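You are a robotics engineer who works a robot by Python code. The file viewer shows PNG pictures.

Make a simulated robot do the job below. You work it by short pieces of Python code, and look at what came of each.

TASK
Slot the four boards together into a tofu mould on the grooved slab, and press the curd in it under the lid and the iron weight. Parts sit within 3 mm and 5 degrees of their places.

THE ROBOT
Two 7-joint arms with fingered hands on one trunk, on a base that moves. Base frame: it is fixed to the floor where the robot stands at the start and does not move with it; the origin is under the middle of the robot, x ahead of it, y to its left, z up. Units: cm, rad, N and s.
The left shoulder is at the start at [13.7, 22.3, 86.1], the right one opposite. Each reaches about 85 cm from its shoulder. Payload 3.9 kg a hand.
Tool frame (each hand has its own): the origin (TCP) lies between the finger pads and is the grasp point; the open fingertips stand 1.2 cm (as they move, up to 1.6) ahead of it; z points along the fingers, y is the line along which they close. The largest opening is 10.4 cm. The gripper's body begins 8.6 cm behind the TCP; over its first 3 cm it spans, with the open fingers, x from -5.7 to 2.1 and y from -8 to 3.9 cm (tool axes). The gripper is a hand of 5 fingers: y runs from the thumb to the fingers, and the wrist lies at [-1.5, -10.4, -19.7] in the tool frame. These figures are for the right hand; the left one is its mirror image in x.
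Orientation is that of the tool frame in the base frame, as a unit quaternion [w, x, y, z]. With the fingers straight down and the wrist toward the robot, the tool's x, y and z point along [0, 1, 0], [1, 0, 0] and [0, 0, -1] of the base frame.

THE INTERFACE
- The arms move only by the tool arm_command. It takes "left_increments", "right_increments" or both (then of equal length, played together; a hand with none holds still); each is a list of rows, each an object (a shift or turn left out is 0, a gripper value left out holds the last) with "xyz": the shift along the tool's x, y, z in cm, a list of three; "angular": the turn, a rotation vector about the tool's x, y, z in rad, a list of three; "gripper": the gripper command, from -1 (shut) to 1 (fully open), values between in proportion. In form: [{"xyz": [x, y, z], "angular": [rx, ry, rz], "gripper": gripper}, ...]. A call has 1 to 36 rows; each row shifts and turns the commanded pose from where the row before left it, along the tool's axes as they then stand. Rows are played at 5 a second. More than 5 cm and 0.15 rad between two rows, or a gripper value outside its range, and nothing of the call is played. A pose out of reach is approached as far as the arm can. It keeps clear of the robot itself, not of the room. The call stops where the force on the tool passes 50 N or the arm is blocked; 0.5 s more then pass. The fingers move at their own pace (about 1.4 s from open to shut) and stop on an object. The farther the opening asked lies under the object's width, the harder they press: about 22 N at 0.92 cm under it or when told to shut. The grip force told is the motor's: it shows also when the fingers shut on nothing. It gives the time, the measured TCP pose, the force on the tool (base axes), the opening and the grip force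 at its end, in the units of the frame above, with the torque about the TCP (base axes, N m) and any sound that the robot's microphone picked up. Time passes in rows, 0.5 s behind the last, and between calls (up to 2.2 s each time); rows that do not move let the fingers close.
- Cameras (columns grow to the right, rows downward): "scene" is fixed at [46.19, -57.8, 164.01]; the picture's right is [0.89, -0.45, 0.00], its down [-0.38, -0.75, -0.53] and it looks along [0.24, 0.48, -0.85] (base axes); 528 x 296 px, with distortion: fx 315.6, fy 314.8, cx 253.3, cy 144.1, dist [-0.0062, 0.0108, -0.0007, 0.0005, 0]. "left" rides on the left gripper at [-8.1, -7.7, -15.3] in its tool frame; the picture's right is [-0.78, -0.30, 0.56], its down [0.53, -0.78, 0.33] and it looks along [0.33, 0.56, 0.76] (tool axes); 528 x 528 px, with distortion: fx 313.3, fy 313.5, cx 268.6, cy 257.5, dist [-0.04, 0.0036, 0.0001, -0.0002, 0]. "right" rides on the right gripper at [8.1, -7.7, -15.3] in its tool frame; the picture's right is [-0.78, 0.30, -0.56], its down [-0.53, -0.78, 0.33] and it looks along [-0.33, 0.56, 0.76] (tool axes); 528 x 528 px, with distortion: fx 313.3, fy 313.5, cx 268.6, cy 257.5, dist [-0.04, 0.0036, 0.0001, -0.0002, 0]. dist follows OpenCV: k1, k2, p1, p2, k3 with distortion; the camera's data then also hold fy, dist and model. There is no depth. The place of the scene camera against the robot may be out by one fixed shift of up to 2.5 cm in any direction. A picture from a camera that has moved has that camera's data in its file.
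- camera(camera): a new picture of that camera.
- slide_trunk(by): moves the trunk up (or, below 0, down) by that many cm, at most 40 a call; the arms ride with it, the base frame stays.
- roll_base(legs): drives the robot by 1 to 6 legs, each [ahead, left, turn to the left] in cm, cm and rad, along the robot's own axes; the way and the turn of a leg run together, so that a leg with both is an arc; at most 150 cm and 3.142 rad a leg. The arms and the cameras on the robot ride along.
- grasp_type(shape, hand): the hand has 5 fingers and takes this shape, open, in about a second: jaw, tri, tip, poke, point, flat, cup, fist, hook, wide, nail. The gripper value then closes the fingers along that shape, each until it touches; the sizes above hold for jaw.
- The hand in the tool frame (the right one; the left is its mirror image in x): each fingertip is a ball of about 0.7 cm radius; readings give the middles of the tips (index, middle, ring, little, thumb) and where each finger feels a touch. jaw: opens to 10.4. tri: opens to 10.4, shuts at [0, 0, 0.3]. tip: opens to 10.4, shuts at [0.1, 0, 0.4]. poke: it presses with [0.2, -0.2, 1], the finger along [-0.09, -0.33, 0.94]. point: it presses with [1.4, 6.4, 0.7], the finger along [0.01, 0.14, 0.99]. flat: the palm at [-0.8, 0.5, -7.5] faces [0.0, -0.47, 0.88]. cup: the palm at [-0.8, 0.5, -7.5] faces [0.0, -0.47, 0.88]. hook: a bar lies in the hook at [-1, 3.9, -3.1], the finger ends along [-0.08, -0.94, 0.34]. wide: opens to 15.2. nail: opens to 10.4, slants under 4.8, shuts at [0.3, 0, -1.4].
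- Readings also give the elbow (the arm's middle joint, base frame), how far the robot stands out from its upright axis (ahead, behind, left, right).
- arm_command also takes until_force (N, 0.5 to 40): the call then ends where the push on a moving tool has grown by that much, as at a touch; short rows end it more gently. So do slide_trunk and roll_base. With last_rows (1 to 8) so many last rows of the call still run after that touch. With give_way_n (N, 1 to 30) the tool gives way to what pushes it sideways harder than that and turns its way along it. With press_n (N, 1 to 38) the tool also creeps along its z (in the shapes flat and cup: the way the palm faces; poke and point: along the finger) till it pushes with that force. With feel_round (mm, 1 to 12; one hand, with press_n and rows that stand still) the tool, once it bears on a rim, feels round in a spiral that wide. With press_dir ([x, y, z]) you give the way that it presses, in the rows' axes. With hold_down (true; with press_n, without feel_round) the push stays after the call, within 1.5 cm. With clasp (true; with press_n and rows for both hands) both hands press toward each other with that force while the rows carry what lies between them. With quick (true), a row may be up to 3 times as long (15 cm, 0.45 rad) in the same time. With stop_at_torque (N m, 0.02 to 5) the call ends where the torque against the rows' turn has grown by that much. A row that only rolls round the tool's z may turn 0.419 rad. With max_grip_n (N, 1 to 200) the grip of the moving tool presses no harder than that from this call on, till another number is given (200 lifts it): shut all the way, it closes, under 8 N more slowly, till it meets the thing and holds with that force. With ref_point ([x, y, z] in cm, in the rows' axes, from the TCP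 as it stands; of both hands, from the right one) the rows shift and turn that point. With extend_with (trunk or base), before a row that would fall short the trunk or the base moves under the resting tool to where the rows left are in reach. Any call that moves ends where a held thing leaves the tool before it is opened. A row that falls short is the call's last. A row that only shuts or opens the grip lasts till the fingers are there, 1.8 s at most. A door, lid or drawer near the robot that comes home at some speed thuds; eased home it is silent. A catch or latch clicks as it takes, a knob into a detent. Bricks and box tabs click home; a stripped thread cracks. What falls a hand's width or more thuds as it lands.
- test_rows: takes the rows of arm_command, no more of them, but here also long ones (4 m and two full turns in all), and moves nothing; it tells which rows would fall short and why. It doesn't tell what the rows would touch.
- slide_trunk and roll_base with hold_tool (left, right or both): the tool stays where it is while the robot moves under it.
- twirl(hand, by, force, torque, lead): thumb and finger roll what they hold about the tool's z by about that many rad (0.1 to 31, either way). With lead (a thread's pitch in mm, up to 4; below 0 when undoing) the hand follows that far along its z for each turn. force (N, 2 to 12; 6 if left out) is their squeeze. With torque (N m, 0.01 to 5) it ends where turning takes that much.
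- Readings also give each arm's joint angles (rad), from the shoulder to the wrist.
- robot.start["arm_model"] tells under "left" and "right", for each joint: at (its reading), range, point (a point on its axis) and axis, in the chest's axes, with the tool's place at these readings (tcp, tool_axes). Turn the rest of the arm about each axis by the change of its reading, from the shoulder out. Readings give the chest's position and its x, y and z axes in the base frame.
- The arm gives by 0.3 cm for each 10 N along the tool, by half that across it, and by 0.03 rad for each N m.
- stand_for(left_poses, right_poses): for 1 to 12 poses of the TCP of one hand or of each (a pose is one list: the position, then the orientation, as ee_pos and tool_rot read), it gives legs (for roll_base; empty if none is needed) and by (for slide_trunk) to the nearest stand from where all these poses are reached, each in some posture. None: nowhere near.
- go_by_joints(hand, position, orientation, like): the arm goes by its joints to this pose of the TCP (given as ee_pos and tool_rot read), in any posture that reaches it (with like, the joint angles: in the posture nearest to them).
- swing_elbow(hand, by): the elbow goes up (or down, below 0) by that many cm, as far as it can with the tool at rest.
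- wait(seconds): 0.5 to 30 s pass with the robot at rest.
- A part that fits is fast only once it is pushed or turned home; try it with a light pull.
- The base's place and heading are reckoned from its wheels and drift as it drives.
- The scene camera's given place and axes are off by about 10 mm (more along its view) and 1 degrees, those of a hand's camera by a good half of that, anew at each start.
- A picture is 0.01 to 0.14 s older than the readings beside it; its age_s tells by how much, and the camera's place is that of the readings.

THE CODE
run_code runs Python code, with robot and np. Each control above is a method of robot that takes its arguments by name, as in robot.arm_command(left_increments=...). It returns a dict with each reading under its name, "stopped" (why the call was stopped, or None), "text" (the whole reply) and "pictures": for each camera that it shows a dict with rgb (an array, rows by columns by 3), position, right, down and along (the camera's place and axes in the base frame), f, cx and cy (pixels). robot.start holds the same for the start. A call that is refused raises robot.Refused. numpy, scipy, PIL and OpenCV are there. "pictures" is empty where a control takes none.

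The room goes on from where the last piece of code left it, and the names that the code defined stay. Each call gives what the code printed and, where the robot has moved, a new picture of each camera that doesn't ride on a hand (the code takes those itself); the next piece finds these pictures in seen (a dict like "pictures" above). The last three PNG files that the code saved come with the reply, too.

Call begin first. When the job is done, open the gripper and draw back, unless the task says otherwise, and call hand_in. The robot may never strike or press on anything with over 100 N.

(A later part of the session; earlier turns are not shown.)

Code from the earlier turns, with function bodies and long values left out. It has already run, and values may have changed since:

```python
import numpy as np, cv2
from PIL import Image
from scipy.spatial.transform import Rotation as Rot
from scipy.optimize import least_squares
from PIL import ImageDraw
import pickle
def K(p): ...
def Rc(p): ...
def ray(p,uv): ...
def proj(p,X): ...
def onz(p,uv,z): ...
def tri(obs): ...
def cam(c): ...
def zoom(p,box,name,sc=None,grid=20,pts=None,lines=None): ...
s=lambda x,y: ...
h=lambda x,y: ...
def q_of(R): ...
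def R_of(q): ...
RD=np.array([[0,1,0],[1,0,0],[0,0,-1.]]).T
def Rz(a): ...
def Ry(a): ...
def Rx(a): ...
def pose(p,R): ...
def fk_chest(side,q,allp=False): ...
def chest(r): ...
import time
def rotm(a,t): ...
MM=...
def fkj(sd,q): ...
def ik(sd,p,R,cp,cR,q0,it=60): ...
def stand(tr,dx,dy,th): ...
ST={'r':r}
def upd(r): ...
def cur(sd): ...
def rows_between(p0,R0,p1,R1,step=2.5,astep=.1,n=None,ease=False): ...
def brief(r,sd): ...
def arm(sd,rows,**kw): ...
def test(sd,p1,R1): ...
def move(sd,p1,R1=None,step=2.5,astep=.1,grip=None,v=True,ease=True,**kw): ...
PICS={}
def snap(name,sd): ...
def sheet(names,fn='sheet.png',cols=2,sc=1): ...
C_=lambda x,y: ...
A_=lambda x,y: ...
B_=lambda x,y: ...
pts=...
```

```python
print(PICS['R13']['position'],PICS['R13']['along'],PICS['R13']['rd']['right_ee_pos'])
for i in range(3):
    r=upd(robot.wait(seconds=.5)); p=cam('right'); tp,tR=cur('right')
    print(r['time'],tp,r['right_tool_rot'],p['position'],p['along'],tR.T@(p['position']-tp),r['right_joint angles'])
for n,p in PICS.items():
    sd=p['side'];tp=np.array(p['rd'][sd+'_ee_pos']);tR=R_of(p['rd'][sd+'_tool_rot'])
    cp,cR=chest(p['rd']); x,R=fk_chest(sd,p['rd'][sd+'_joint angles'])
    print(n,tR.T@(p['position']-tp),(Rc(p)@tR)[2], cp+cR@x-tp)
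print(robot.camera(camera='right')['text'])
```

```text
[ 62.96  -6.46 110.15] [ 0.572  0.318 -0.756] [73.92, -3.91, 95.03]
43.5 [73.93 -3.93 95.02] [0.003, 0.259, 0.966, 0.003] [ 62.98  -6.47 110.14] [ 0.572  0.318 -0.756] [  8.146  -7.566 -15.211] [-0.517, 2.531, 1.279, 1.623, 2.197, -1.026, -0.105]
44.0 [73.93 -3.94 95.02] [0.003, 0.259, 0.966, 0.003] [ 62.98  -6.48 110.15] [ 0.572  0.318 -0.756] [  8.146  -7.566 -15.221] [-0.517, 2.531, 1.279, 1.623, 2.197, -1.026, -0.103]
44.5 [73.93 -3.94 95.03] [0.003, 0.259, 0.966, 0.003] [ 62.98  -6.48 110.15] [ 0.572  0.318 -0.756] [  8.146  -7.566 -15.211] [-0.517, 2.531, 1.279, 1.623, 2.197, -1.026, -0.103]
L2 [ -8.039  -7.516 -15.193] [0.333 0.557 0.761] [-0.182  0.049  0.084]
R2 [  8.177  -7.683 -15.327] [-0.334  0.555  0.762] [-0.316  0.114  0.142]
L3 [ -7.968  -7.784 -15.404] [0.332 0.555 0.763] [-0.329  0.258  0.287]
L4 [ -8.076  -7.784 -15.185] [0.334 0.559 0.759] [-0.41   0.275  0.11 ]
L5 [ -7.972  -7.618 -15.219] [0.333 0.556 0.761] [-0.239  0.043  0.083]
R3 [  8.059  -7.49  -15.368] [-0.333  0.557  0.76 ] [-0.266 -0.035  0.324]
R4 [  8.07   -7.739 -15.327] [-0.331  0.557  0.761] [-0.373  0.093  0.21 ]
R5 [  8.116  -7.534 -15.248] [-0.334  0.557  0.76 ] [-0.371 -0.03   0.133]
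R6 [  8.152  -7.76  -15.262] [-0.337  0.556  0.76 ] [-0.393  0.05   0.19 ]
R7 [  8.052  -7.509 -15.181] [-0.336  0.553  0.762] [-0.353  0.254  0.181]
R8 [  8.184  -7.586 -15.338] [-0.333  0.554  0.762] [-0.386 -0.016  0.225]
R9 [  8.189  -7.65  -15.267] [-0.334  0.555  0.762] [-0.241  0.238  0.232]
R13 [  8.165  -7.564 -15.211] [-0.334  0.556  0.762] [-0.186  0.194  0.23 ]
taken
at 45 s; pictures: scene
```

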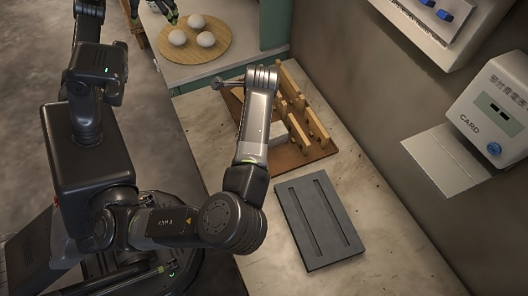

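```python
from scipy.ndimage import map_coordinates, gaussian_filter
from scipy.sparse import lil_matrix
hp=np.array([(266,225),(288,211),(345,188),(390,188),(528,277),(528,528),(453,528),(448,490),(408,442),(383,374),(300,412),(265,432),(225,442),(203,427),(206,396),(228,373),(273,350),(288,308),(323,283),(350,280),(308,274),(266,250)])
def mk(poly):
    m=np.zeros((528,528),np.uint8); cv2.fillPoly(m,[np.array(poly,np.int32)],1); return cv2.dilate(m,np.ones((5,5),np.uint8))
MASK={'right':mk(hp),'left':mk(np.c_[530-hp[:,0],hp[:,1]])}
P=dict(
 sl_x=74.55,sl_y=-36.6,sl_yaw=-9.6,sl_z=81.9,sl_L=23.9,sl_W=15.3,g_s=7.5,g_L=19.3,g_w=1.45,g_d=.6,
 T=1.3,lL=18.8,lH=7.2,l_s=13.9,l_w=1.5,l_d=3.3,sL=12.5,sH=6.6,s_s=7.5,s_w=1.5,s_d=3.3,tz=79.7,
 l1_x=85.65,l1_y=7.0,l1_yaw=-5,l2_x=92.,l2_y=6.5,l2_yaw=-5,s1_x=83.95,s1_y=-11.6,s1_yaw=-5,s2_x=90.25,s2_y=-12.1,s2_yaw=-5,
 lid_x=78.1,lid_y=10.6,lid_yaw=9,lid_z=81.3,lid_L=12,lid_W=5.7,lid_T=1.,peg_r=.7,peg_h=5,
 c_x=75.7,c_y=-7.3,c_yaw=85,c_z=84.6,c_L=11.8,c_W=5.3,c_H=4.9,
 w_x=74.05,w_y=.1,w_z=83.3,w_R=2.8,w_r=.9,w_H=3.5)
for o in ['l1','l2','s1','s2','sl','lid','c','w']:
    P[o+'_rx']=0.;P[o+'_ry']=0.
for o in ['l1','l2','s1','s2']: P[o+'_dz']=0.
for sd in 'LR':
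    for k in ['tx','ty','tz','ax','ay','az']: P[sd+k]=0.
# local frames: x across (thickness), y along, z up
def prism(prof,T):
    E=[];n=len(prof)
    for i in range(n):
        a,b=prof[i],prof[(i+1)%n]
        for x in(-T/2,T/2): E.append([(x,a[0],a[1]),(x,b[0],b[1])])
        E.append([(-T/2,a[0],a[1]),(T/2,a[0],a[1])])
    return E
def rect(x0,x1,y0,y1,z): return [[(x0,y0,z),(x1,y0,z)],[(x1,y0,z),(x1,y1,z)],[(x1,y1,z),(x0,y1,z)],[(x0,y1,z),(x0,y0,z)]]
def circ(r,z,n=24):
    a=np.linspace(0,2*np.pi,n+1); r=r*(1+(1-np.cos(np.pi/n))*.66)
    return [[(r*np.cos(a[i]),r*np.sin(a[i]),z),(r*np.cos(a[i+1]),r*np.sin(a[i+1]),z)] for i in range(n)]
def geom(o,P):
    if o[0]=='l' and o!='lid':
        L,H,T,s_,w,d=P['lL']/2,P['lH'],P['T'],P['l_s']/2,P['l_w']/2,P['l_d']
        E=prism([(-L,0),(L,0),(L,H),(s_+w,H),(s_+w,H-d),(s_-w,H-d),(s_-w,H),(-s_+w,H),(-s_+w,H-d),(-s_-w,H-d),(-s_-w,H),(-L,H)],T)
        B=[(-T/2,T/2,-L,L,0,H-d),(-T/2,T/2,-L,-s_-w,0,H),(-T/2,T/2,-s_+w,s_-w,0,H),(-T/2,T/2,s_+w,L,0,H)]
        z=P['tz']+P[o+'_dz']
    elif o in('s1','s2'):
        L,H,T,s_,w,d=P['sL']/2,P['sH'],P['T'],P['s_s']/2,P['s_w']/2,P['s_d']
        E=prism([(-L,H),(L,H),(L,0),(s_+w,0),(s_+w,d),(s_-w,d),(s_-w,0),(-s_+w,0),(-s_+w,d),(-s_-w,d),(-s_-w,0),(-L,0)],T)
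        B=[(-T/2,T/2,-L,L,d,H),(-T/2,T/2,-L,-s_-w,0,H),(-T/2,T/2,-s_+w,s_-w,0,H),(-T/2,T/2,s_+w,L,0,H)]
        z=P['tz']+P[o+'_dz']
    elif o=='sl':
        W,L,s_,gl,gw,gd=P['sl_W']/2,P['sl_L']/2,P['g_s']/2,P['g_L']/2,P['g_w']/2,P['g_d']
        E=rect(-W,W,-L,L,0)
        for c in(-s_,s_): E+=rect(c-gw,c+gw,-gl,gl,0)+rect(c-gw,c+gw,-gl,gl,-gd)
        B=[(-W,-s_-gw,-L,L,-2,0),(-s_+gw,s_-gw,-L,L,-2,0),(s_+gw,W,-L,L,-2,0),(-W,W,-L,-gl,-2,0),(-W,W,gl,L,-2,0)]
        z=P['sl_z']
    elif o=='lid':
        W,L=P['lid_W']/2,P['lid_L']/2;r=P['peg_r']
        E=rect(-W,W,-L,L,0)+rect(-W,W,-L,L,-P['lid_T'])+circ(r,P['peg_h'],12)
        B=[(-W,W,-L,L,-P['lid_T'],0),(-r*.7,r*.7,-r*.7,r*.7,0,P['peg_h'])];z=P['lid_z']
    elif o=='c':
        W,L=P['c_W']/2,P['c_L']/2
        E=rect(-W,W,-L,L,0);B=[(-W,W,-L,L,-P['c_H'],0)];z=P['c_z']
    elif o=='w':
        r=P['w_R']
        E=circ(r,0)+circ(P['w_r'],0,16);B=[(-r*.7,r*.7,-r*.7,r*.7,-P['w_H'],0),(-r*.92,r*.92,-r*.38,r*.38,-P['w_H'],0),(-r*.38,r*.38,-r*.92,r*.92,-P['w_H'],0)];z=P['w_z']
    R=rotm((0,0,1),np.radians(P.get(o+'_yaw',0)))@rotm((0,1,0),np.radians(P[o+'_ry']))@rotm((1,0,0),np.radians(P[o+'_rx']))
    t=np.array([P[o+'_x'],P[o+'_y'],z])
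    return np.array(E,float)@R.T+t,B,R,t
def rv2m(v):
    n=np.linalg.norm(v)
    return np.eye(3) if n<1e-12 else rotm(np.array(v)/n,n)
def campose(n,P):
    p=PICS[n];sd=p['side'][0].upper()
    if 'R0' not in p: p['R0']=Rc(p)
    t=np.array([P[sd+'t'+k] for k in'xyz']);a=np.radians([P[sd+'a'+k]+P.get(n+'_a'+k,0) for k in'xyz'])
    C=p['position']+p['R0'].T@t+np.array([P.get(n+'_t'+k,0) for k in'xyz'])
    return C,rv2m(a)@p['R0']
def cal(n,P_=None):
    C,R=campose(n,P_ or P);p=dict(PICS[n]);p['position']=C;p['right'],p['down'],p['along']=R;return p
def prj(n,C,R,X):
    p=PICS[n];Y=(X-C)@R.T;x=Y[...,0]/Y[...,2];y=Y[...,1]/Y[...,2];k1,k2,p1,p2,_=p['dist'];r2=x*x+y*y;f=1+k1*r2+k2*r2*r2
    return np.stack([p['f']*(x*f+2*p1*x*y+p2*(r2+2*x*x))+p['cx'],p['fy']*(y*f+p1*(r2+2*y*y)+2*p2*x*y)+p['cy']],-1)
def visible(C,X,G):
    vis=np.ones(len(X),bool)
    for E,B,R,t in G.values():
        o=(C-t)@R;d=(X-C)@R;d=np.where(np.abs(d)<1e-9,1e-9,d)
        for b in B:
            lo=np.array(b[0::2])+.015;hi=np.array(b[1::2])-.015
            t0=(lo-o)/d;t1=(hi-o)/d
            a=np.minimum(t0,t1).max(1);bb=np.maximum(t0,t1).min(1)
            vis&=~((a<bb)&(a<1)&(bb>0))
    return vis
def samples(n,P,objs,occl=None,ds=.35):
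    G={o:geom(o,P) for o in set(objs)|set(occl or [])};C,R=campose(n,P);out={}
    p=PICS[n];M=p.get('mask',MASK[p['side']])
    for o in objs:
        E=G[o][0];ei=[];fr=[]
        for i,e in enumerate(E):
            l=np.linalg.norm(e[1]-e[0])
            m=.22 if l>.9 else l/2
            k=max(1,int((l-2*m)/ds)+1)
            f=np.linspace(m/l,1-m/l,k) if k>1 else np.array([.5])
            ei+=[i]*k;fr+=list(f)
        ei=np.array(ei);fr=np.array(fr);X=E[ei,0]+(E[ei,1]-E[ei,0])*fr[:,None]
        d=E[ei,1]-E[ei,0];d/=np.linalg.norm(d,axis=1)[:,None]
        uv=prj(n,C,R,X);tv=prj(n,C,R,X+d*.05)-uv;tl=np.linalg.norm(tv,axis=1);tv/=tl[:,None]
        Y=(X-C)@R.T
        ok=visible(C,X,G)&(uv>6).all(1)&(uv<521).all(1)&(Y[:,2]>3)&(np.abs(Y[:,:2]/Y[:,2:]).max(1)<1.1)
        ii=np.clip(uv.round().astype(int),0,527);ok&=M[ii[:,1],ii[:,0]]==0
        out[o]=dict(ei=ei[ok],fr=fr[ok],uv=uv[ok],tv=tv[ok],X=X[ok])
    return out
def match(n,P,objs,rad,occl=None,thr=2.0):
    p=PICS[n]
    if 'g' not in p: p['g']=[gaussian_filter(p['rgb'][...,c].astype(float),.6) for c in range(3)]
    S=samples(n,P,objs,occl);out={}
    alluv=np.vstack([s['uv'] for s in S.values()]);alltv=np.vstack([s['tv'] for s in S.values()])
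    for o,s in S.items():
        if len(s['ei'])==0: continue
        uv,tv=s['uv'],s['tv'];nv=np.c_[-tv[:,1],tv[:,0]]
        ts=np.arange(-rad-.75,rad+.76,.25)
        prof=0
        for w in(-1,0,1):
            Q=uv[:,None]+nv[:,None]*ts[None,:,None]+tv[:,None]*w
            prof=prof+np.stack([map_coordinates(g,[Q[...,1],Q[...,0]],order=1,mode='nearest') for g in p['g']],-1)/3
        gr=np.linalg.norm(prof[:,4:]-prof[:,:-4],axis=-1)/1.73;tt=ts[2:-2]
        pk=np.zeros_like(gr,bool);pk[:,1:-1]=(gr[:,1:-1]>=gr[:,:-2])&(gr[:,1:-1]>gr[:,2:])
        sc=np.where(pk,np.sqrt(gr)*np.exp(-.5*(tt/(rad*.7))**2),0);j=np.clip(sc.argmax(1),1,len(tt)-2);I=np.arange(len(j))
        a,b,c=gr[I,j-1],gr[I,j],gr[I,j+1];off=tt[j]+.25*np.clip(.5*(a-c)/(a-2*b+c-1e-9),-1,1)
        ok=(sc.max(1)>0)&(b>thr)
        # drop points with another parallel model edge very near
        D=alluv[None]-uv[:,None];dn=np.abs((D*nv[:,None]).sum(-1));dt=np.abs((D*tv[:,None]).sum(-1));par=np.abs(tv@alltv.T)>.9
        ok&=~((dn>.5)&(dn<2.6)&(dt<3)&par).any(1)
        if ok.any(): out[o]=dict(ei=s['ei'][ok],fr=s['fr'][ok],m=(uv+nv*off[:,None])[ok],nv=nv[ok],w=np.minimum(1,b[ok]/8))
    return out
def fit(P,names,objs,free,rads=(5,4,3,2,2),occl=None,sig_t=.04,sig_a=.08,prior={},v=True,wobj={}):
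    P=dict(P);free=list(free);pr=dict(prior)
    if sig_t:
        for n in names:
            for k in'xyz':
                for q,sg in(('_t',sig_t),('_a',sig_a)):
                    P.setdefault(n+q+k,0.);free.append(n+q+k);pr[n+q+k]=(0,sg)
    for k in free:
        if k not in pr: pr[k]=(P[k],3. if (k.endswith('yaw') or k[-2:] in('rx','ry')) else 1.)
    mu=np.array([pr[k][0] for k in free]);sg=np.array([pr[k][1] for k in free])
    def res(Q,M,only=None):
        G={o:geom(o,Q)[0] for o in objs};out={}
        for n in (only or names):
            C,R=campose(n,Q);rr=[np.zeros(0)]
            for o,m in M[n].items():
                E=G[o];X=E[m['ei'],0]+(E[m['ei'],1]-E[m['ei'],0])*m['fr'][:,None]
                rr.append(((prj(n,C,R,X)-m['m'])*m['nv']).sum(1))
            out[n]=np.concatenate(rr)
        return out
    for rad in rads:
        M={n:match(n,P,objs,rad,occl) for n in names}
        w0=np.concatenate([m['w']*wobj.get(o,1) for n in names for o,m in M[n].items()])
        r0=res(P,M);r=np.concatenate([r0[n] for n in names]);J=np.zeros((len(r),len(free)))
        for j,k in enumerate(free):
            Q=dict(P);Q[k]+=1e-3;nn=k.rsplit('_',1)[0]
            r1=dict(r0);r1.update(res(Q,M,[nn] if nn in names else None))
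            J[:,j]=(np.concatenate([r1[n] for n in names])-r)/1e-3
        x=np.array([P[k] for k in free]);dx=np.zeros(len(x));c=max(.5,rad/4)
        for it in range(10):
            e=r+J@dx;w=w0/(1+(e/c)**2)/1.0**2
            H=J.T@(J*w[:,None])+np.diag(1/sg**2);dx=-np.linalg.solve(H,J.T@(w*r)+(x-mu)/sg**2)
        for k,d in zip(free,dx): P[k]+=d
        if v: print('rad',rad,'n',len(r),'med',np.median(np.abs(r+J@dx)).round(3))
    P['_sd']=dict(zip(free,np.sqrt(np.diag(np.linalg.inv(H)))))
    return P
def over(n,P,objs,box,fn,occl=None,sc=None):
    S=samples(n,P,objs,occl,ds=.25); x0,y0,x1,y1=box
    sc=zoom(PICS[n],box,fn,sc,20); im=Image.open(fn);d=ImageDraw.Draw(im)
    for s in S.values():
        for u,v in s['uv']:
            a,b=(u-x0+.5)*sc,(v-y0+.5)*sc;d.rectangle([a-.6,b-.6,a+.6,b+.6],fill=(0,255,255))
    im.save(fn)
def show(P,ks): print(' '.join(f"{k}={P[k]:.2f}"+(f"±{P['_sd'][k]:.2f}" if k in P.get('_sd',{}) else '') for k in ks))
ALL=['sl','l1','l2','s1','s2','lid','c','w']
over('R8',P,ALL,(20,20,330,528),'a.png');over('L4',P,ALL,(190,100,510,380),'b.png');over('R4',P,ALL,(0,0,300,410),'c.png')
```

```text
at 45 s; pictures: a.png, b.png, c.png
```

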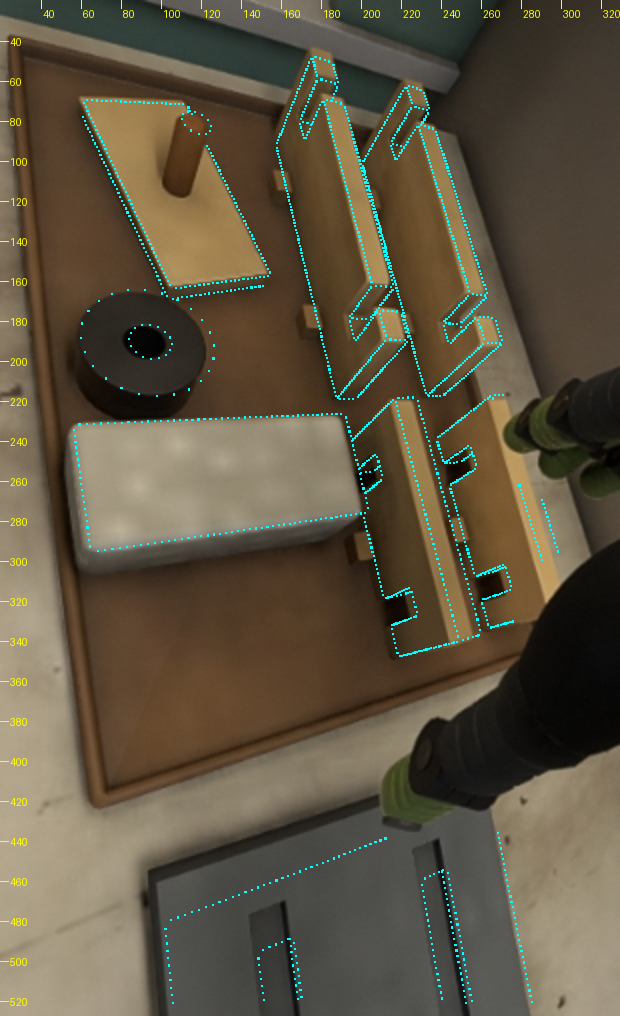

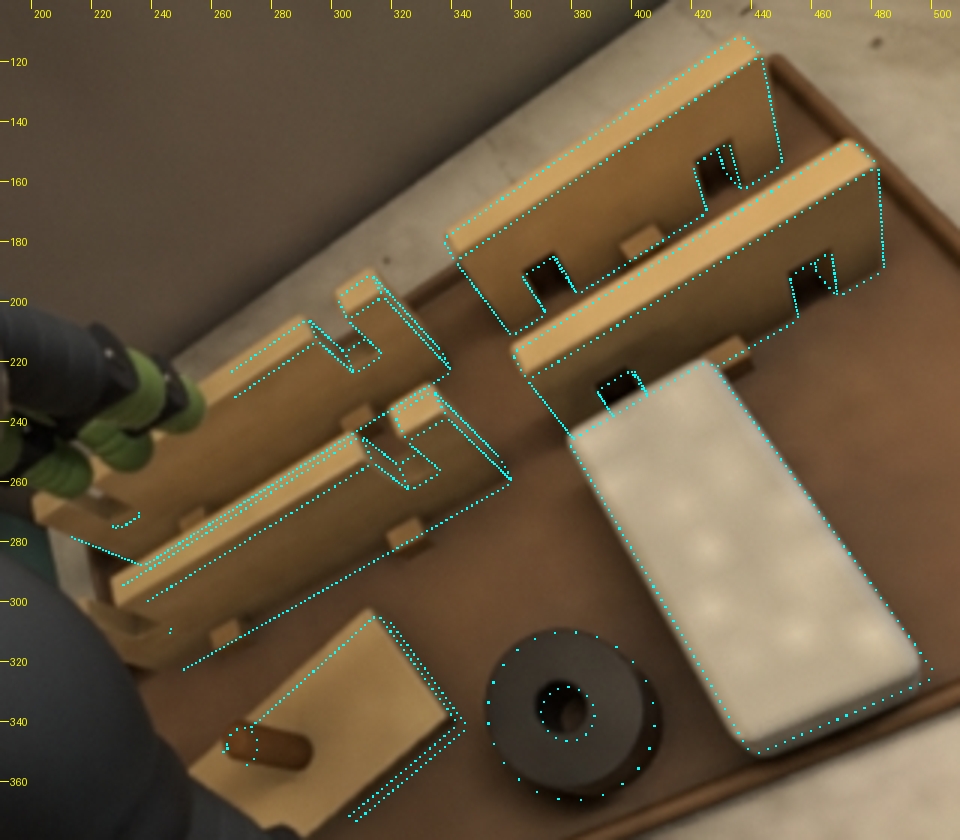

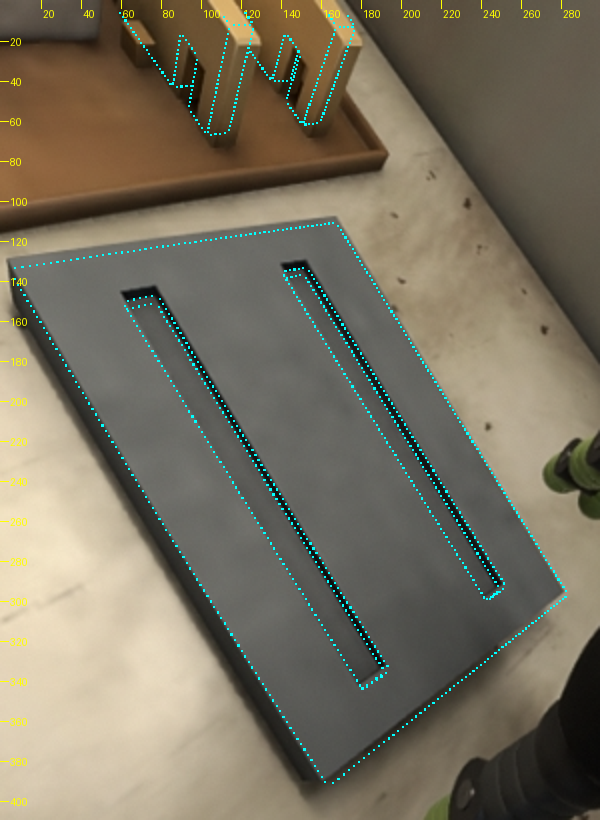

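```python
zz=lambda n,x0,y0,sc:(lambda x,y:(n,(x0+x/sc-.5,y0+y/sc-.5)))
a4=zz('R4',0,90,4);a7=zz('R7',20,190,4);a9=zz('R9',0,20,4);a8=zz('R8',40,30,4);c4=zz('L4',190,100,4);r2=zz('R2',0,0,2);l2=zz('L2',0,0,2)
s3=zz('R3',-528,0,1);s5=zz('R5',0,-528,1);s6=zz('R6',-528,-528,1);s8=zz('R8',0,0,1);s9=zz('R9',-528,0,1);l5=zz('L5',-528,-528,1);l3=zz('L3',-528,0,1);o8=zz('R8',20,20,2)
tr={'NL':[a4(14,157),a7(646,65),r2(219,598),s6(659,807),o8(148,871),s9(679,467),l5(951,660)],
'FL':[a4(673,72),a7(1055,355),r2(367,445),s3(599,152),s6(795,801),s9(776,320),l5(843,659),l3(991,92)],
'NR':[a4(643,1202),a7(32,978)],'FR':[a4(1129,822),a7(742,1236),r2(581,636),s3(797,289),s5(261,758),s6(840,1024),s9(913,436)],
'g1FL':[a4(313,210),a7(748,218),r2(300,563),s6(711,827),o8(286,901)],'g1FR':[a4(772,970),a7(345,943),r2(505,731),s3(744,369),s5(246,853)],
'g2FL':[a4(613,158),a7(954,359),r2(365,492),s3(597,190),s5(16,739),s6(776,822),o8(439,840)],'g2FR':[a4(1005,808),a7(664,1073),r2(547,651),s3(773,300),s5(244,781),s9(896,453)],
's1NL':[a9(268,700),a8(698,762),c4(703,500),r2(122,249),l2(820,424)],
's1FL':[a9(320,657),a8(744,760),c4(680,463),r2(136,237),l2(808,406)],
's1NR':[a9(804,1093),a8(820,1247),c4(1168,219),r2(287,379),l2(1039,307)],
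's1FR':[a9(834,1045),a8(866,1236),c4(1133,183),r2(299,367),l2(1023,291)],
'l1NR':[a9(118,562),a8(685,647),c4(596,547),r2(79,200),l2(770,443)],
'l1FR':[a9(177,522),a8(728,643),c4(573,510),r2(93,186),l2(757,426)],
'lidFR':[a8(456,506),c4(492,811),l2(709,562),l3(859,312),l5(803,863)],
'lidNR':[a8(256,532),c4(600,954),l2(757,625),l3(899,337),l5(843,864)],
'w':[a8(208,644),c4(748,942),l2(831,617),l3(939,311),l5(862,830)]}
keys=list(tr);X0=np.array([tri([(PICS[n],uv) for n,uv in tr[k]])[0] for k in keys])
HE=[sd+k for sd in 'RL' for k in ['tx','ty','tz','ax','ay','az']]
def f(x):
    Q=dict(P);Q.update(zip(HE,x[:12]));X=x[12:].reshape(-1,3);r=[x[:12]/.5*.7]
    for k,Xk in zip(keys,X):
        for n,uv in tr[k]: r.append(prj(n,*campose(n,Q),Xk)-uv)
    return np.concatenate(r)
sol=least_squares(f,np.r_[np.zeros(12),X0.ravel()],loss='soft_l1')
print(dict(zip(HE,sol.x[:12].round(2))),np.sqrt(np.mean(sol.fun[12:]**2)))
XX=dict(zip(keys,sol.x[12:].reshape(-1,3)))
for k in keys: print(k,XX[k])
```

```text
{'Rtx': np.float64(0.25), 'Rty': np.float64(0.22), 'Rtz': np.float64(-0.13), 'Rax': np.float64(-0.16), 'Ray': np.float64(-0.02), 'Raz': np.float64(0.89), 'Ltx': np.float64(0.13), 'Lty': np.float64(0.5), 'Ltz': np.float64(-0.4), 'Lax': np.float64(0.16), 'Lay': np.float64(-0.07), 'Laz': np.float64(0.91)} 1.1050627429913091
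NL [ 69.418 -22.572  80.406]
FL [ 85.109 -25.503  80.89 ]
NR [ 65.483 -47.71   79.658]
FR [ 81.147 -50.094  80.883]
g1FL [ 73.77  -26.01   80.904]
g1FR [ 70.605 -45.976  80.796]
g2FL [ 81.452 -27.281  80.988]
g2FR [ 78.282 -47.231  80.896]
s1NL [84.173 -5.369 85.149]
s1FL [85.562 -5.455 85.247]
s1NR [ 83.067 -18.204  85.307]
s1FR [ 84.477 -18.33   85.275]
l1NR [84.395 -2.286 86.113]
l1FR [85.837 -2.28  86.079]
lidFR [82.183  5.842 79.885]
lidNR [76.376  4.758 80.117]
w [74.089  0.36  82.074]
at 45 s; pictures: none, as the robot has not moved
```

```python
P.update(zip(HE,sol.x[:12]))
P.update(sl_x=75.4,sl_y=-36.4,sl_z=80.85,sl_L=25.1,sl_W=16,g_s=7.8,g_L=20.2,g_w=1.55,sl_yaw=-9.1,
 T=1.4,tz=78.5,sH=6.75,lH=7.6,sL=12.9,s_s=7.8,lL=19.6,l_s=14.4,s_w=1.6,l_w=1.6,s1_x=84.3,s1_y=-11.85,s2_x=90.85,s2_y=-12.4,l1_x=85.95,l1_y=7.45,l2_x=92.5,l2_y=6.9,
 lid_z=80,lid_x=78.2,lid_y=11.3,lid_L=12.3,lid_W=5.9,lid_yaw=10,w_z=82.07,w_y=.36,w_x=74.09,w_R=2.75,w_r=.95,c_z=83.4,c_x=75.9,c_y=-7.3,c_L=12.2,c_W=5.5)
base=[k for k in P if not k.startswith('_') and k[-2:] not in('rx','ry','dz') and k not in('peg_r','c_H','w_H') and k.split('_')[0] not in PICS]
names=list(PICS)
t0=time.time()
P1=fit(P,names,ALL,base,rads=(6,5,4,3,2.5,2,2,2),prior={k:(0,.6) for k in HE},wobj={'c':.2})
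print(time.time()-t0);show(P1,base)
for n in names: print(n,np.array([P1[n+q+k] for q in('_t','_a') for k in 'xyz']))
over('R8',P1,ALL,(40,30,310,360),'a.png',sc=4);over('L4',P1,ALL,(190,100,510,380),'b.png',sc=4);over('R4',P1,ALL,(0,0,300,410),'c.png',sc=3)
```

```text
code17:102: RuntimeWarning: invalid value encountered in cast
  ii=np.clip(uv.round().astype(int),0,527);ok&=M[ii[:,1],ii[:,0]]==0
rad 6 n 11058 med 0.177
rad 5 n 11529 med 0.148
rad 4 n 12158 med 0.138
rad 3 n 12055 med 0.136
rad 2.5 n 12026 med 0.134
rad 2 n 11954 med 0.131
rad 2 n 12012 med 0.132
rad 2 n 12015 med 0.132
29.547921895980835
sl_x=75.28±0.04 sl_y=-36.54±0.03 sl_yaw=-9.35±0.07 sl_z=80.84±0.31 sl_L=25.01±0.03 sl_W=15.98±0.02 g_s=7.82±0.01 g_L=20.24±0.03 g_w=1.55±0.01 g_d=0.77±0.01 T=1.41±0.01 lL=19.85±0.04 lH=7.67±0.02 l_s=14.38±0.03 l_w=1.65±0.02 l_d=3.60±0.02 sL=12.91±0.02 sH=6.87±0.02 s_s=7.81±0.02 s_w=1.58±0.01 s_d=3.56±0.03 tz=78.52±0.31 l1_x=85.92±0.06 l1_y=7.52±0.06 l1_yaw=-4.90±0.09 l2_x=92.39±0.06 l2_y=6.94±0.06 l2_yaw=-4.97±0.10 s1_x=84.27±0.04 s1_y=-11.92±0.04 s1_yaw=-4.94±0.10 s2_x=90.73±0.05 s2_y=-12.48±0.04 s2_yaw=-4.87±0.12 lid_x=78.33±0.06 lid_y=11.40±0.06 lid_yaw=9.93±0.11 lid_z=79.76±0.31 lid_L=12.57±0.03 lid_W=5.95±0.01 lid_T=0.00±0.02 peg_h=5.06±0.06 c_x=75.85±0.05 c_y=-7.52±0.04 c_yaw=84.98±0.20 c_z=83.50±0.31 c_L=12.18±0.04 c_W=5.62±0.02 w_x=74.10±0.05 w_y=0.20±0.04 w_z=82.01±0.31 w_R=2.78±0.01 w_r=0.91±0.01 Ltx=0.27±0.18 Lty=0.24±0.12 Ltz=-0.42±0.24 Lax=0.33±0.08 Lay=-0.06±0.08 Laz=0.68±0.07 Rtx=0.29±0.17 Rty=0.19±0.11 Rtz=-0.07±0.24 Rax=-0.01±0.06 Ray=0.01±0.05 Raz=0.81±0.06
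L2 [-0.008  0.012  0.017 -0.007  0.007  0.059]
R2 [ 0.017 -0.001  0.017 -0.083  0.016 -0.026]
L3 [ 0.021 -0.02  -0.042 -0.005  0.008 -0.009]
L4 [ 0.004  0.027 -0.01   0.045  0.022 -0.007]
L5 [-0.04  -0.001  0.036 -0.027 -0.039 -0.031]
R3 [-0.068  0.015  0.007  0.116  0.086  0.024]
R4 [ 0.1   -0.008 -0.046  0.027 -0.075  0.022]
R5 [-0.028  0.013 -0.01   0.072  0.021  0.047]
R6 [ 0.021  0.056  0.028 -0.089  0.001 -0.041]
R7 [-0.067 -0.04   0.062 -0.061  0.    -0.059]
R8 [-0.011 -0.028 -0.065  0.077  0.015  0.008]
R9 [ 0.033  0.014 -0.002 -0.088  0.005  0.046]
R13 [ 0.027 -0.037  0.008  0.028 -0.068 -0.006]
at 45 s; pictures: a.png, b.png, c.png
```

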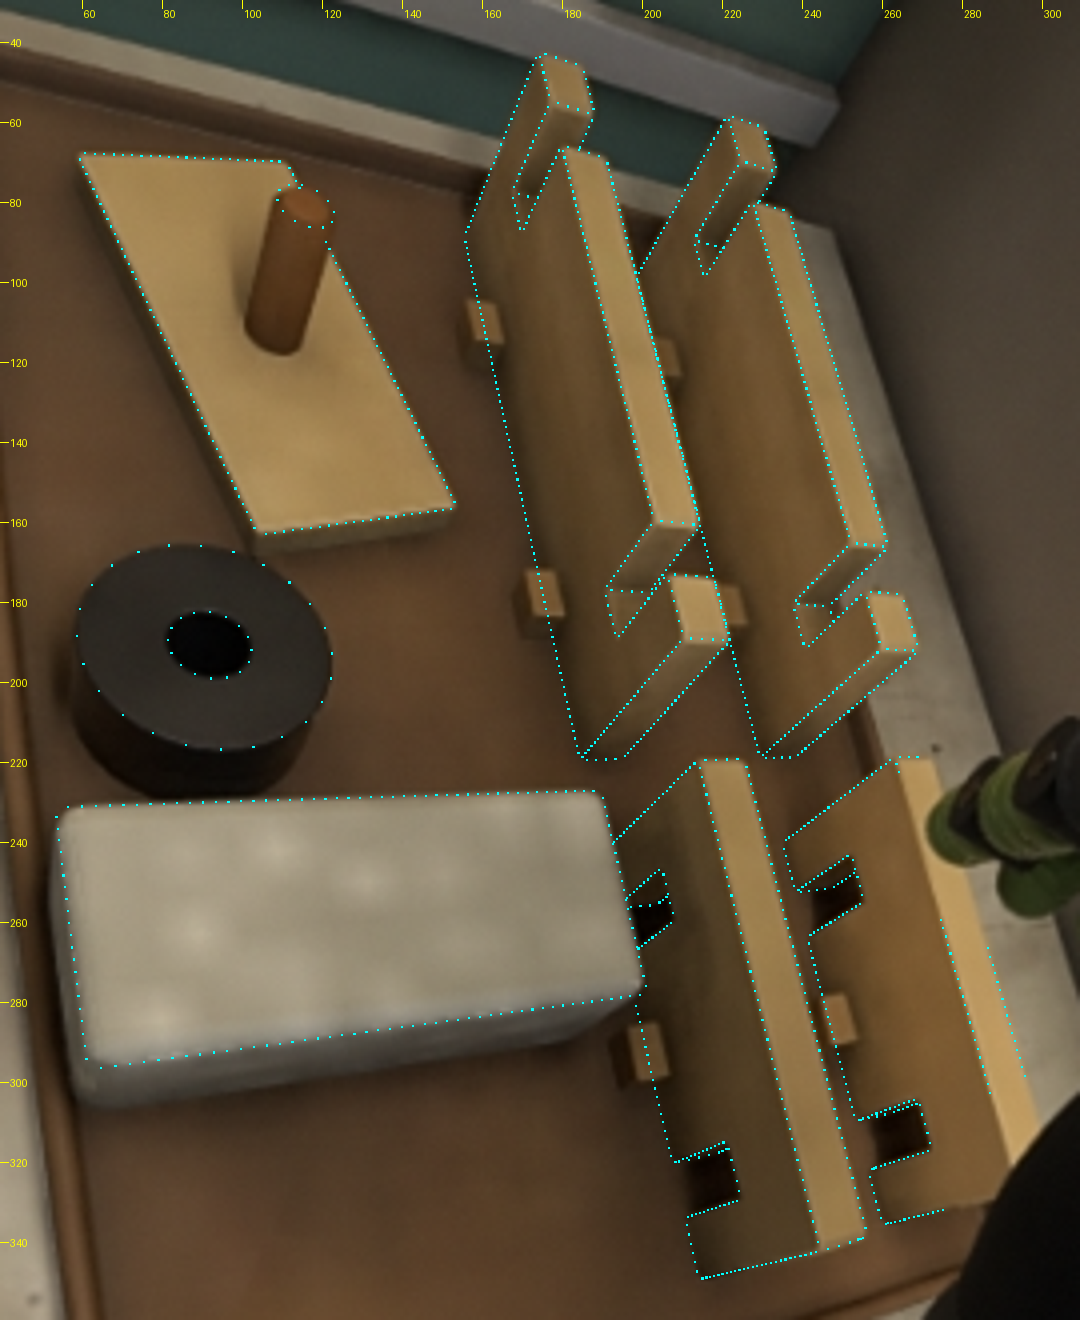

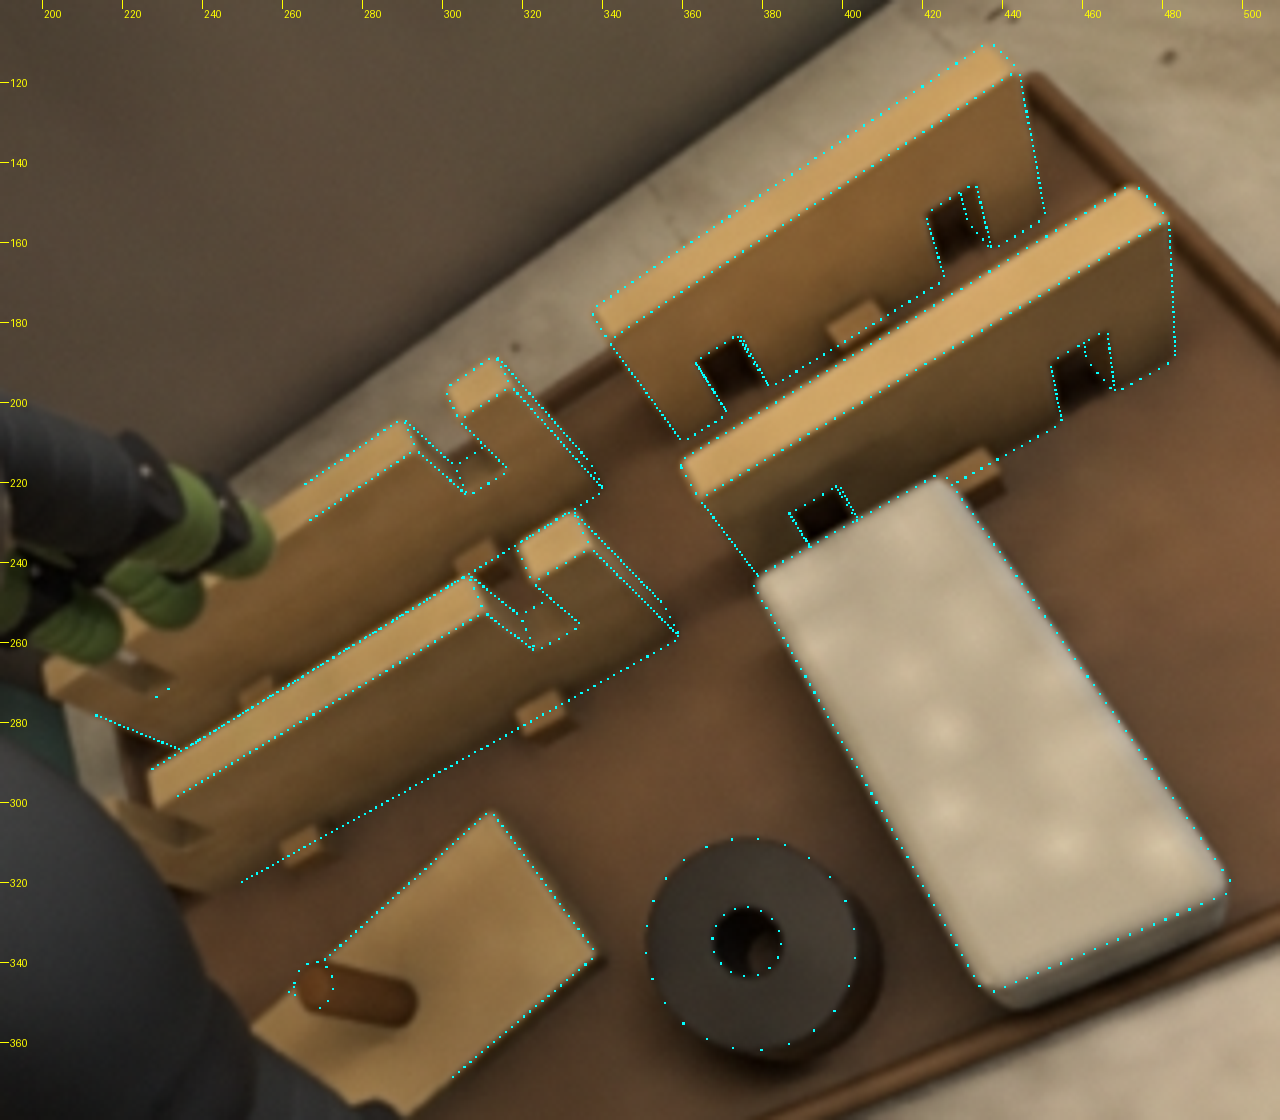

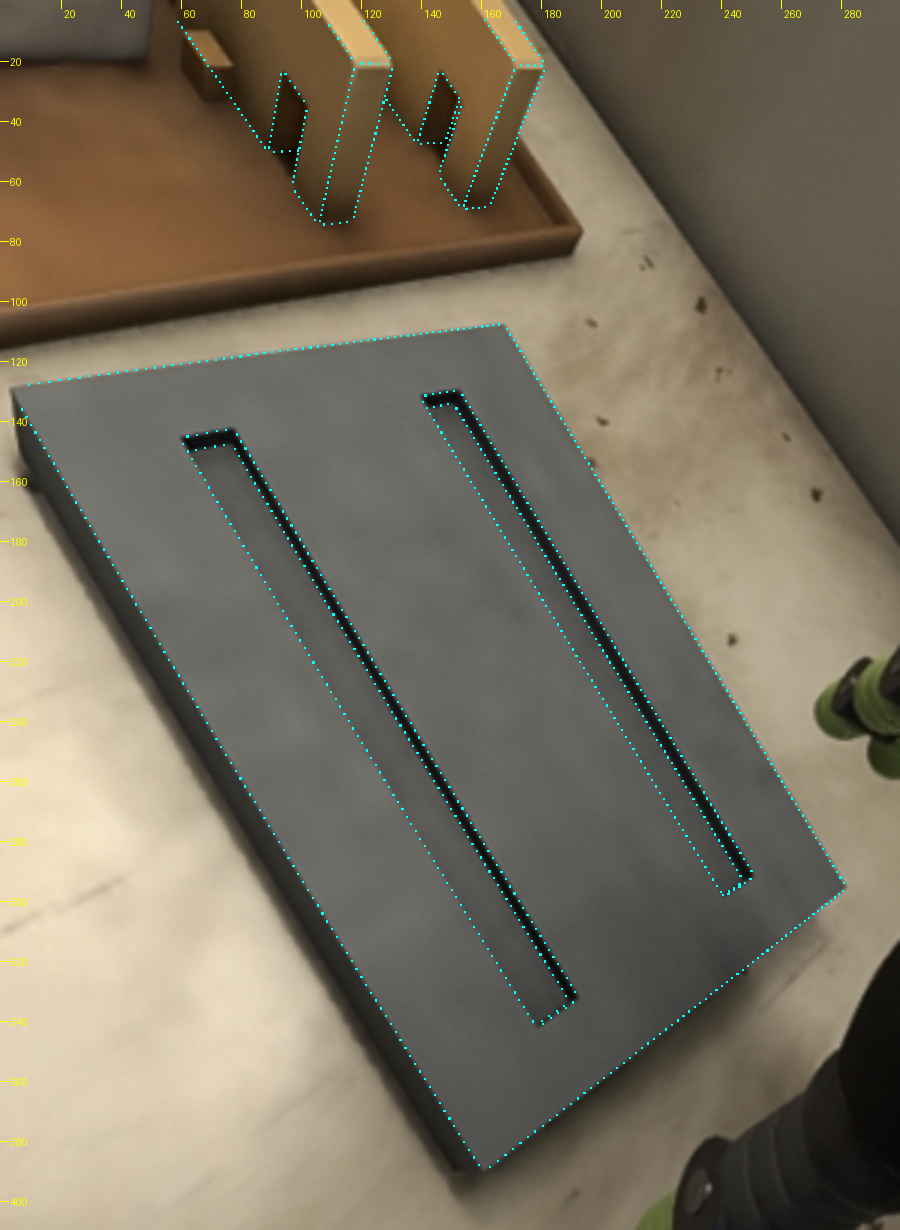

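```python
P=P1; P['lid_T']=1.2
pickle.dump((P,PICS),open('cal.pkl','wb'))
move('right',[72,-18,98],Rz(10)@RD)
for shp in ['tri','tip','nail','jaw']:
    r=upd(robot.grasp_type(shape=shp,hand='right'));print(shp,r['right_grip_width'],r['right_fingertips'])
    for g in(0.25,-.3,-.72):
        r=arm('right',[{'gripper':g}]);print('  ',g,r['right_grip_width'],r['right_fingertips'])
    snap('shape_'+shp,'right')
sheet(['shape_'+s_ for s_ in ['tri','tip','nail','jaw']])
cp,cR=chest(ST['r']);print(cp,ST['r']['right_joint angles'])
def manifold(sd,p,R,q0):
    m=MM[sd];lo,hi=m['rng'].T;out=[]
    q,e,_,_=ik(sd,p,R,cp,cR,q0,40)
    pc=cR.T@(np.array(p)-cp);Rc_=cR.T@R
    for sgn in(1,-1):
        qq=q.copy();prev=None;L=[]
        for k in range(40):
            x,Rr,J,Pp=fkj(sd,qq);nv=np.linalg.svd(J)[2][-1]
            if prev is None: nv=nv*sgn*np.sign(nv[0])
            elif nv@prev<0: nv=-nv
            prev=nv;qq=qq+.15*nv
            for _ in range(3):
                x,Rr,J,Pp=fkj(sd,qq);e=np.r_[(pc-x)/20,Rot.from_matrix(Rc_@Rr.T).as_rotvec()];qq=qq+np.linalg.pinv(J)@e
            mg=np.minimum(qq-lo,hi-qq).min()
            if mg<-.15:break
            L.append((qq.copy(),mg,cp+cR@Pp[3]))
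        out=L[::-1]+out if sgn==-1 else L
    return out
for nm,p,y in[('l2',[92.4,7,84],-5),('l2up',[92.4,7,94],-5),('g',[75,-36,86],-9),('s',[76,-43,87],81)]:
    print(nm)
    for q,mg,el in manifold('right',p,Rz(y)@RD,ST['r']['right_joint angles'])[::3]: print('  ',q.round(2),round(mg,2),el.round(0))
```

```text
right t=47.4 p=[ 72.01 -18.07  97.99] ypr=[ 9.98  0.35 -0.29] F=[-1.2, -0.7, 0.2] T=[0.0, 0.01, 0.04] w=10.36 gf=0.1 stop=None err [-0.01  0.07  0.01]
tri 10.2 [[0.95, 5.84, 0.25], [-0.87, 5.94, 0.38], [-2.51, -0.75, -5.35], [-3.61, -0.9, -5.69], [0.02, -5.88, 0.21]]
   0.25 6.43 [[0.84, 3.84, 0.43], [-0.88, 3.96, 0.4], [-2.53, -0.72, -5.56], [-3.58, -0.77, -6.2], [0.0, -4.05, 0.28]]
   -0.3 3.5 [[0.78, 2.46, 0.33], [-0.89, 2.55, 0.45], [-2.53, -0.72, -5.56], [-3.58, -0.77, -6.2], [-0.05, -2.52, 0.29]]
   -0.72 1.39 [[0.88, 1.38, 0.4], [-0.85, 1.4, 0.37], [-2.53, -0.72, -5.56], [-3.7, -0.87, -6.23], [-0.01, -1.48, 0.25]]
tip 9.15 [[0.08, 5.75, 0.25], [-0.94, -0.51, -4.41], [-2.53, -0.72, -5.56], [-3.7, -0.87, -6.23], [0.05, -5.85, 0.22]]
   0.25 6.53 [[0.1, 3.99, 0.39], [-0.73, -0.4, -4.74], [-2.53, -0.72, -5.56], [-3.7, -0.87, -6.23], [-0.04, -4.06, 0.36]]
   -0.3 3.69 [[-0.03, 2.6, 0.4], [-0.93, -0.36, -4.67], [-2.53, -0.72, -5.56], [-3.69, -0.79, -6.11], [0.03, -2.61, 0.31]]
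   -0.72 1.14 [[0.03, 1.26, 0.49], [-0.93, -0.36, -4.67], [-2.53, -0.72, -5.56], [-3.55, -0.72, -6.3], [0.03, -1.34, 0.34]]
nail 9.77 [[-0.07, 5.69, 0.28], [-0.93, -0.36, -4.67], [-2.53, -0.72, -5.56], [-3.72, -0.8, -6.21], [0.11, -5.97, 0.18]]
   0.25 6.66 [[0.08, 2.82, 0.01], [-0.87, -0.37, -5.08], [-2.38, -0.63, -5.89], [-3.57, -0.82, -6.4], [0.1, -2.82, -0.36]]
   -0.3 3.64 [[0.17, 2.54, -1.41], [-0.88, -0.38, -4.67], [-2.46, -0.73, -5.49], [-3.64, -0.77, -6.25], [0.14, -2.63, -1.48]]
   -0.72 1.52 [[0.22, 1.33, -1.41], [-0.88, -0.38, -4.67], [-2.46, -0.73, -5.49], [-3.67, -0.74, -6.17], [0.28, -1.63, -1.47]]
jaw 9.73 [[0.5, 5.55, 0.39], [-1.08, 5.56, 0.35], [-2.59, 5.17, 0.16], [-4.35, 4.75, -1.35], [0.13, -5.78, 0.3]]
   0.25 6.47 [[0.58, 3.96, 0.33], [-1.08, 3.99, 0.38], [-2.73, 3.99, -0.02], [-4.15, 4.22, -1.25], [0.03, -3.94, 0.34]]
   -0.3 3.43 [[0.5, 2.43, 0.4], [-1.14, 2.5, 0.39], [-2.72, 2.56, 0.11], [-4.35, 2.81, -1.14], [0.06, -2.51, 0.29]]
   -0.72 1.51 [[0.6, 1.47, 0.34], [-1.13, 1.44, 0.44], [-2.71, 1.54, 0.06], [-4.24, 1.71, -1.24], [0.05, -1.55, 0.39]]
[25.84  2.23 94.23] [-0.113, 2.328, 0.972, 1.855, 1.887, -1.176, 0.737]
l2
l2up
g
   [-1.26  1.88  2.03  1.87  1.25 -1.5   0.71] -0.1 [ 41. -51.  93.]
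   [-0.98  1.86  1.7   1.87  1.31 -1.41  0.74] 0.17 [ 40. -51.  96.]
   [-0.7   1.86  1.36  1.87  1.36 -1.33  0.76] 0.46 [ 39. -51.  98.]
   [-0.42  1.89  1.03  1.87  1.42 -1.24  0.78] 0.64 [ 38. -51. 101.]
   [-0.1   2.01  0.59  1.87  1.53 -1.06  0.8 ] 0.56 [ 37. -49. 106.]
   [ 0.06  2.18  0.3   1.87  1.67 -0.86  0.79] 0.39 [ 37. -47. 111.]
   [ 0.12  2.39  0.07  1.87  1.87 -0.63  0.72] 0.18 [ 37. -42. 116.]
   [ 0.12  2.58 -0.08  1.87  2.15 -0.45  0.55] -0.01 [ 37. -38. 119.]
   [ 0.11  2.71 -0.18  1.87  2.47 -0.34  0.31] -0.14 [ 38. -34. 121.]
s
   [-1.29  2.22  2.39  0.85  1.71 -2.02 -1.31] -0.14 [ 50. -45.  93.]
   [-1.15  2.16  2.04  0.85  1.93 -1.92 -1.34] -0.0 [ 49. -46.  95.]
   [-0.99  2.13  1.69  0.85  2.13 -1.83 -1.39] 0.16 [ 48. -47.  98.]
   [-0.82  2.14  1.33  0.85  2.32 -1.75 -1.45] 0.26 [ 47. -47. 100.]
   [-0.61  2.19  0.87  0.85  2.6  -1.66 -1.56] 0.26 [ 47. -46. 103.]
   [-0.5   2.28  0.53  0.85  2.84 -1.62 -1.66] 0.03 [ 47. -44. 106.]
at 68 s; pictures: scene, sheet.png
```

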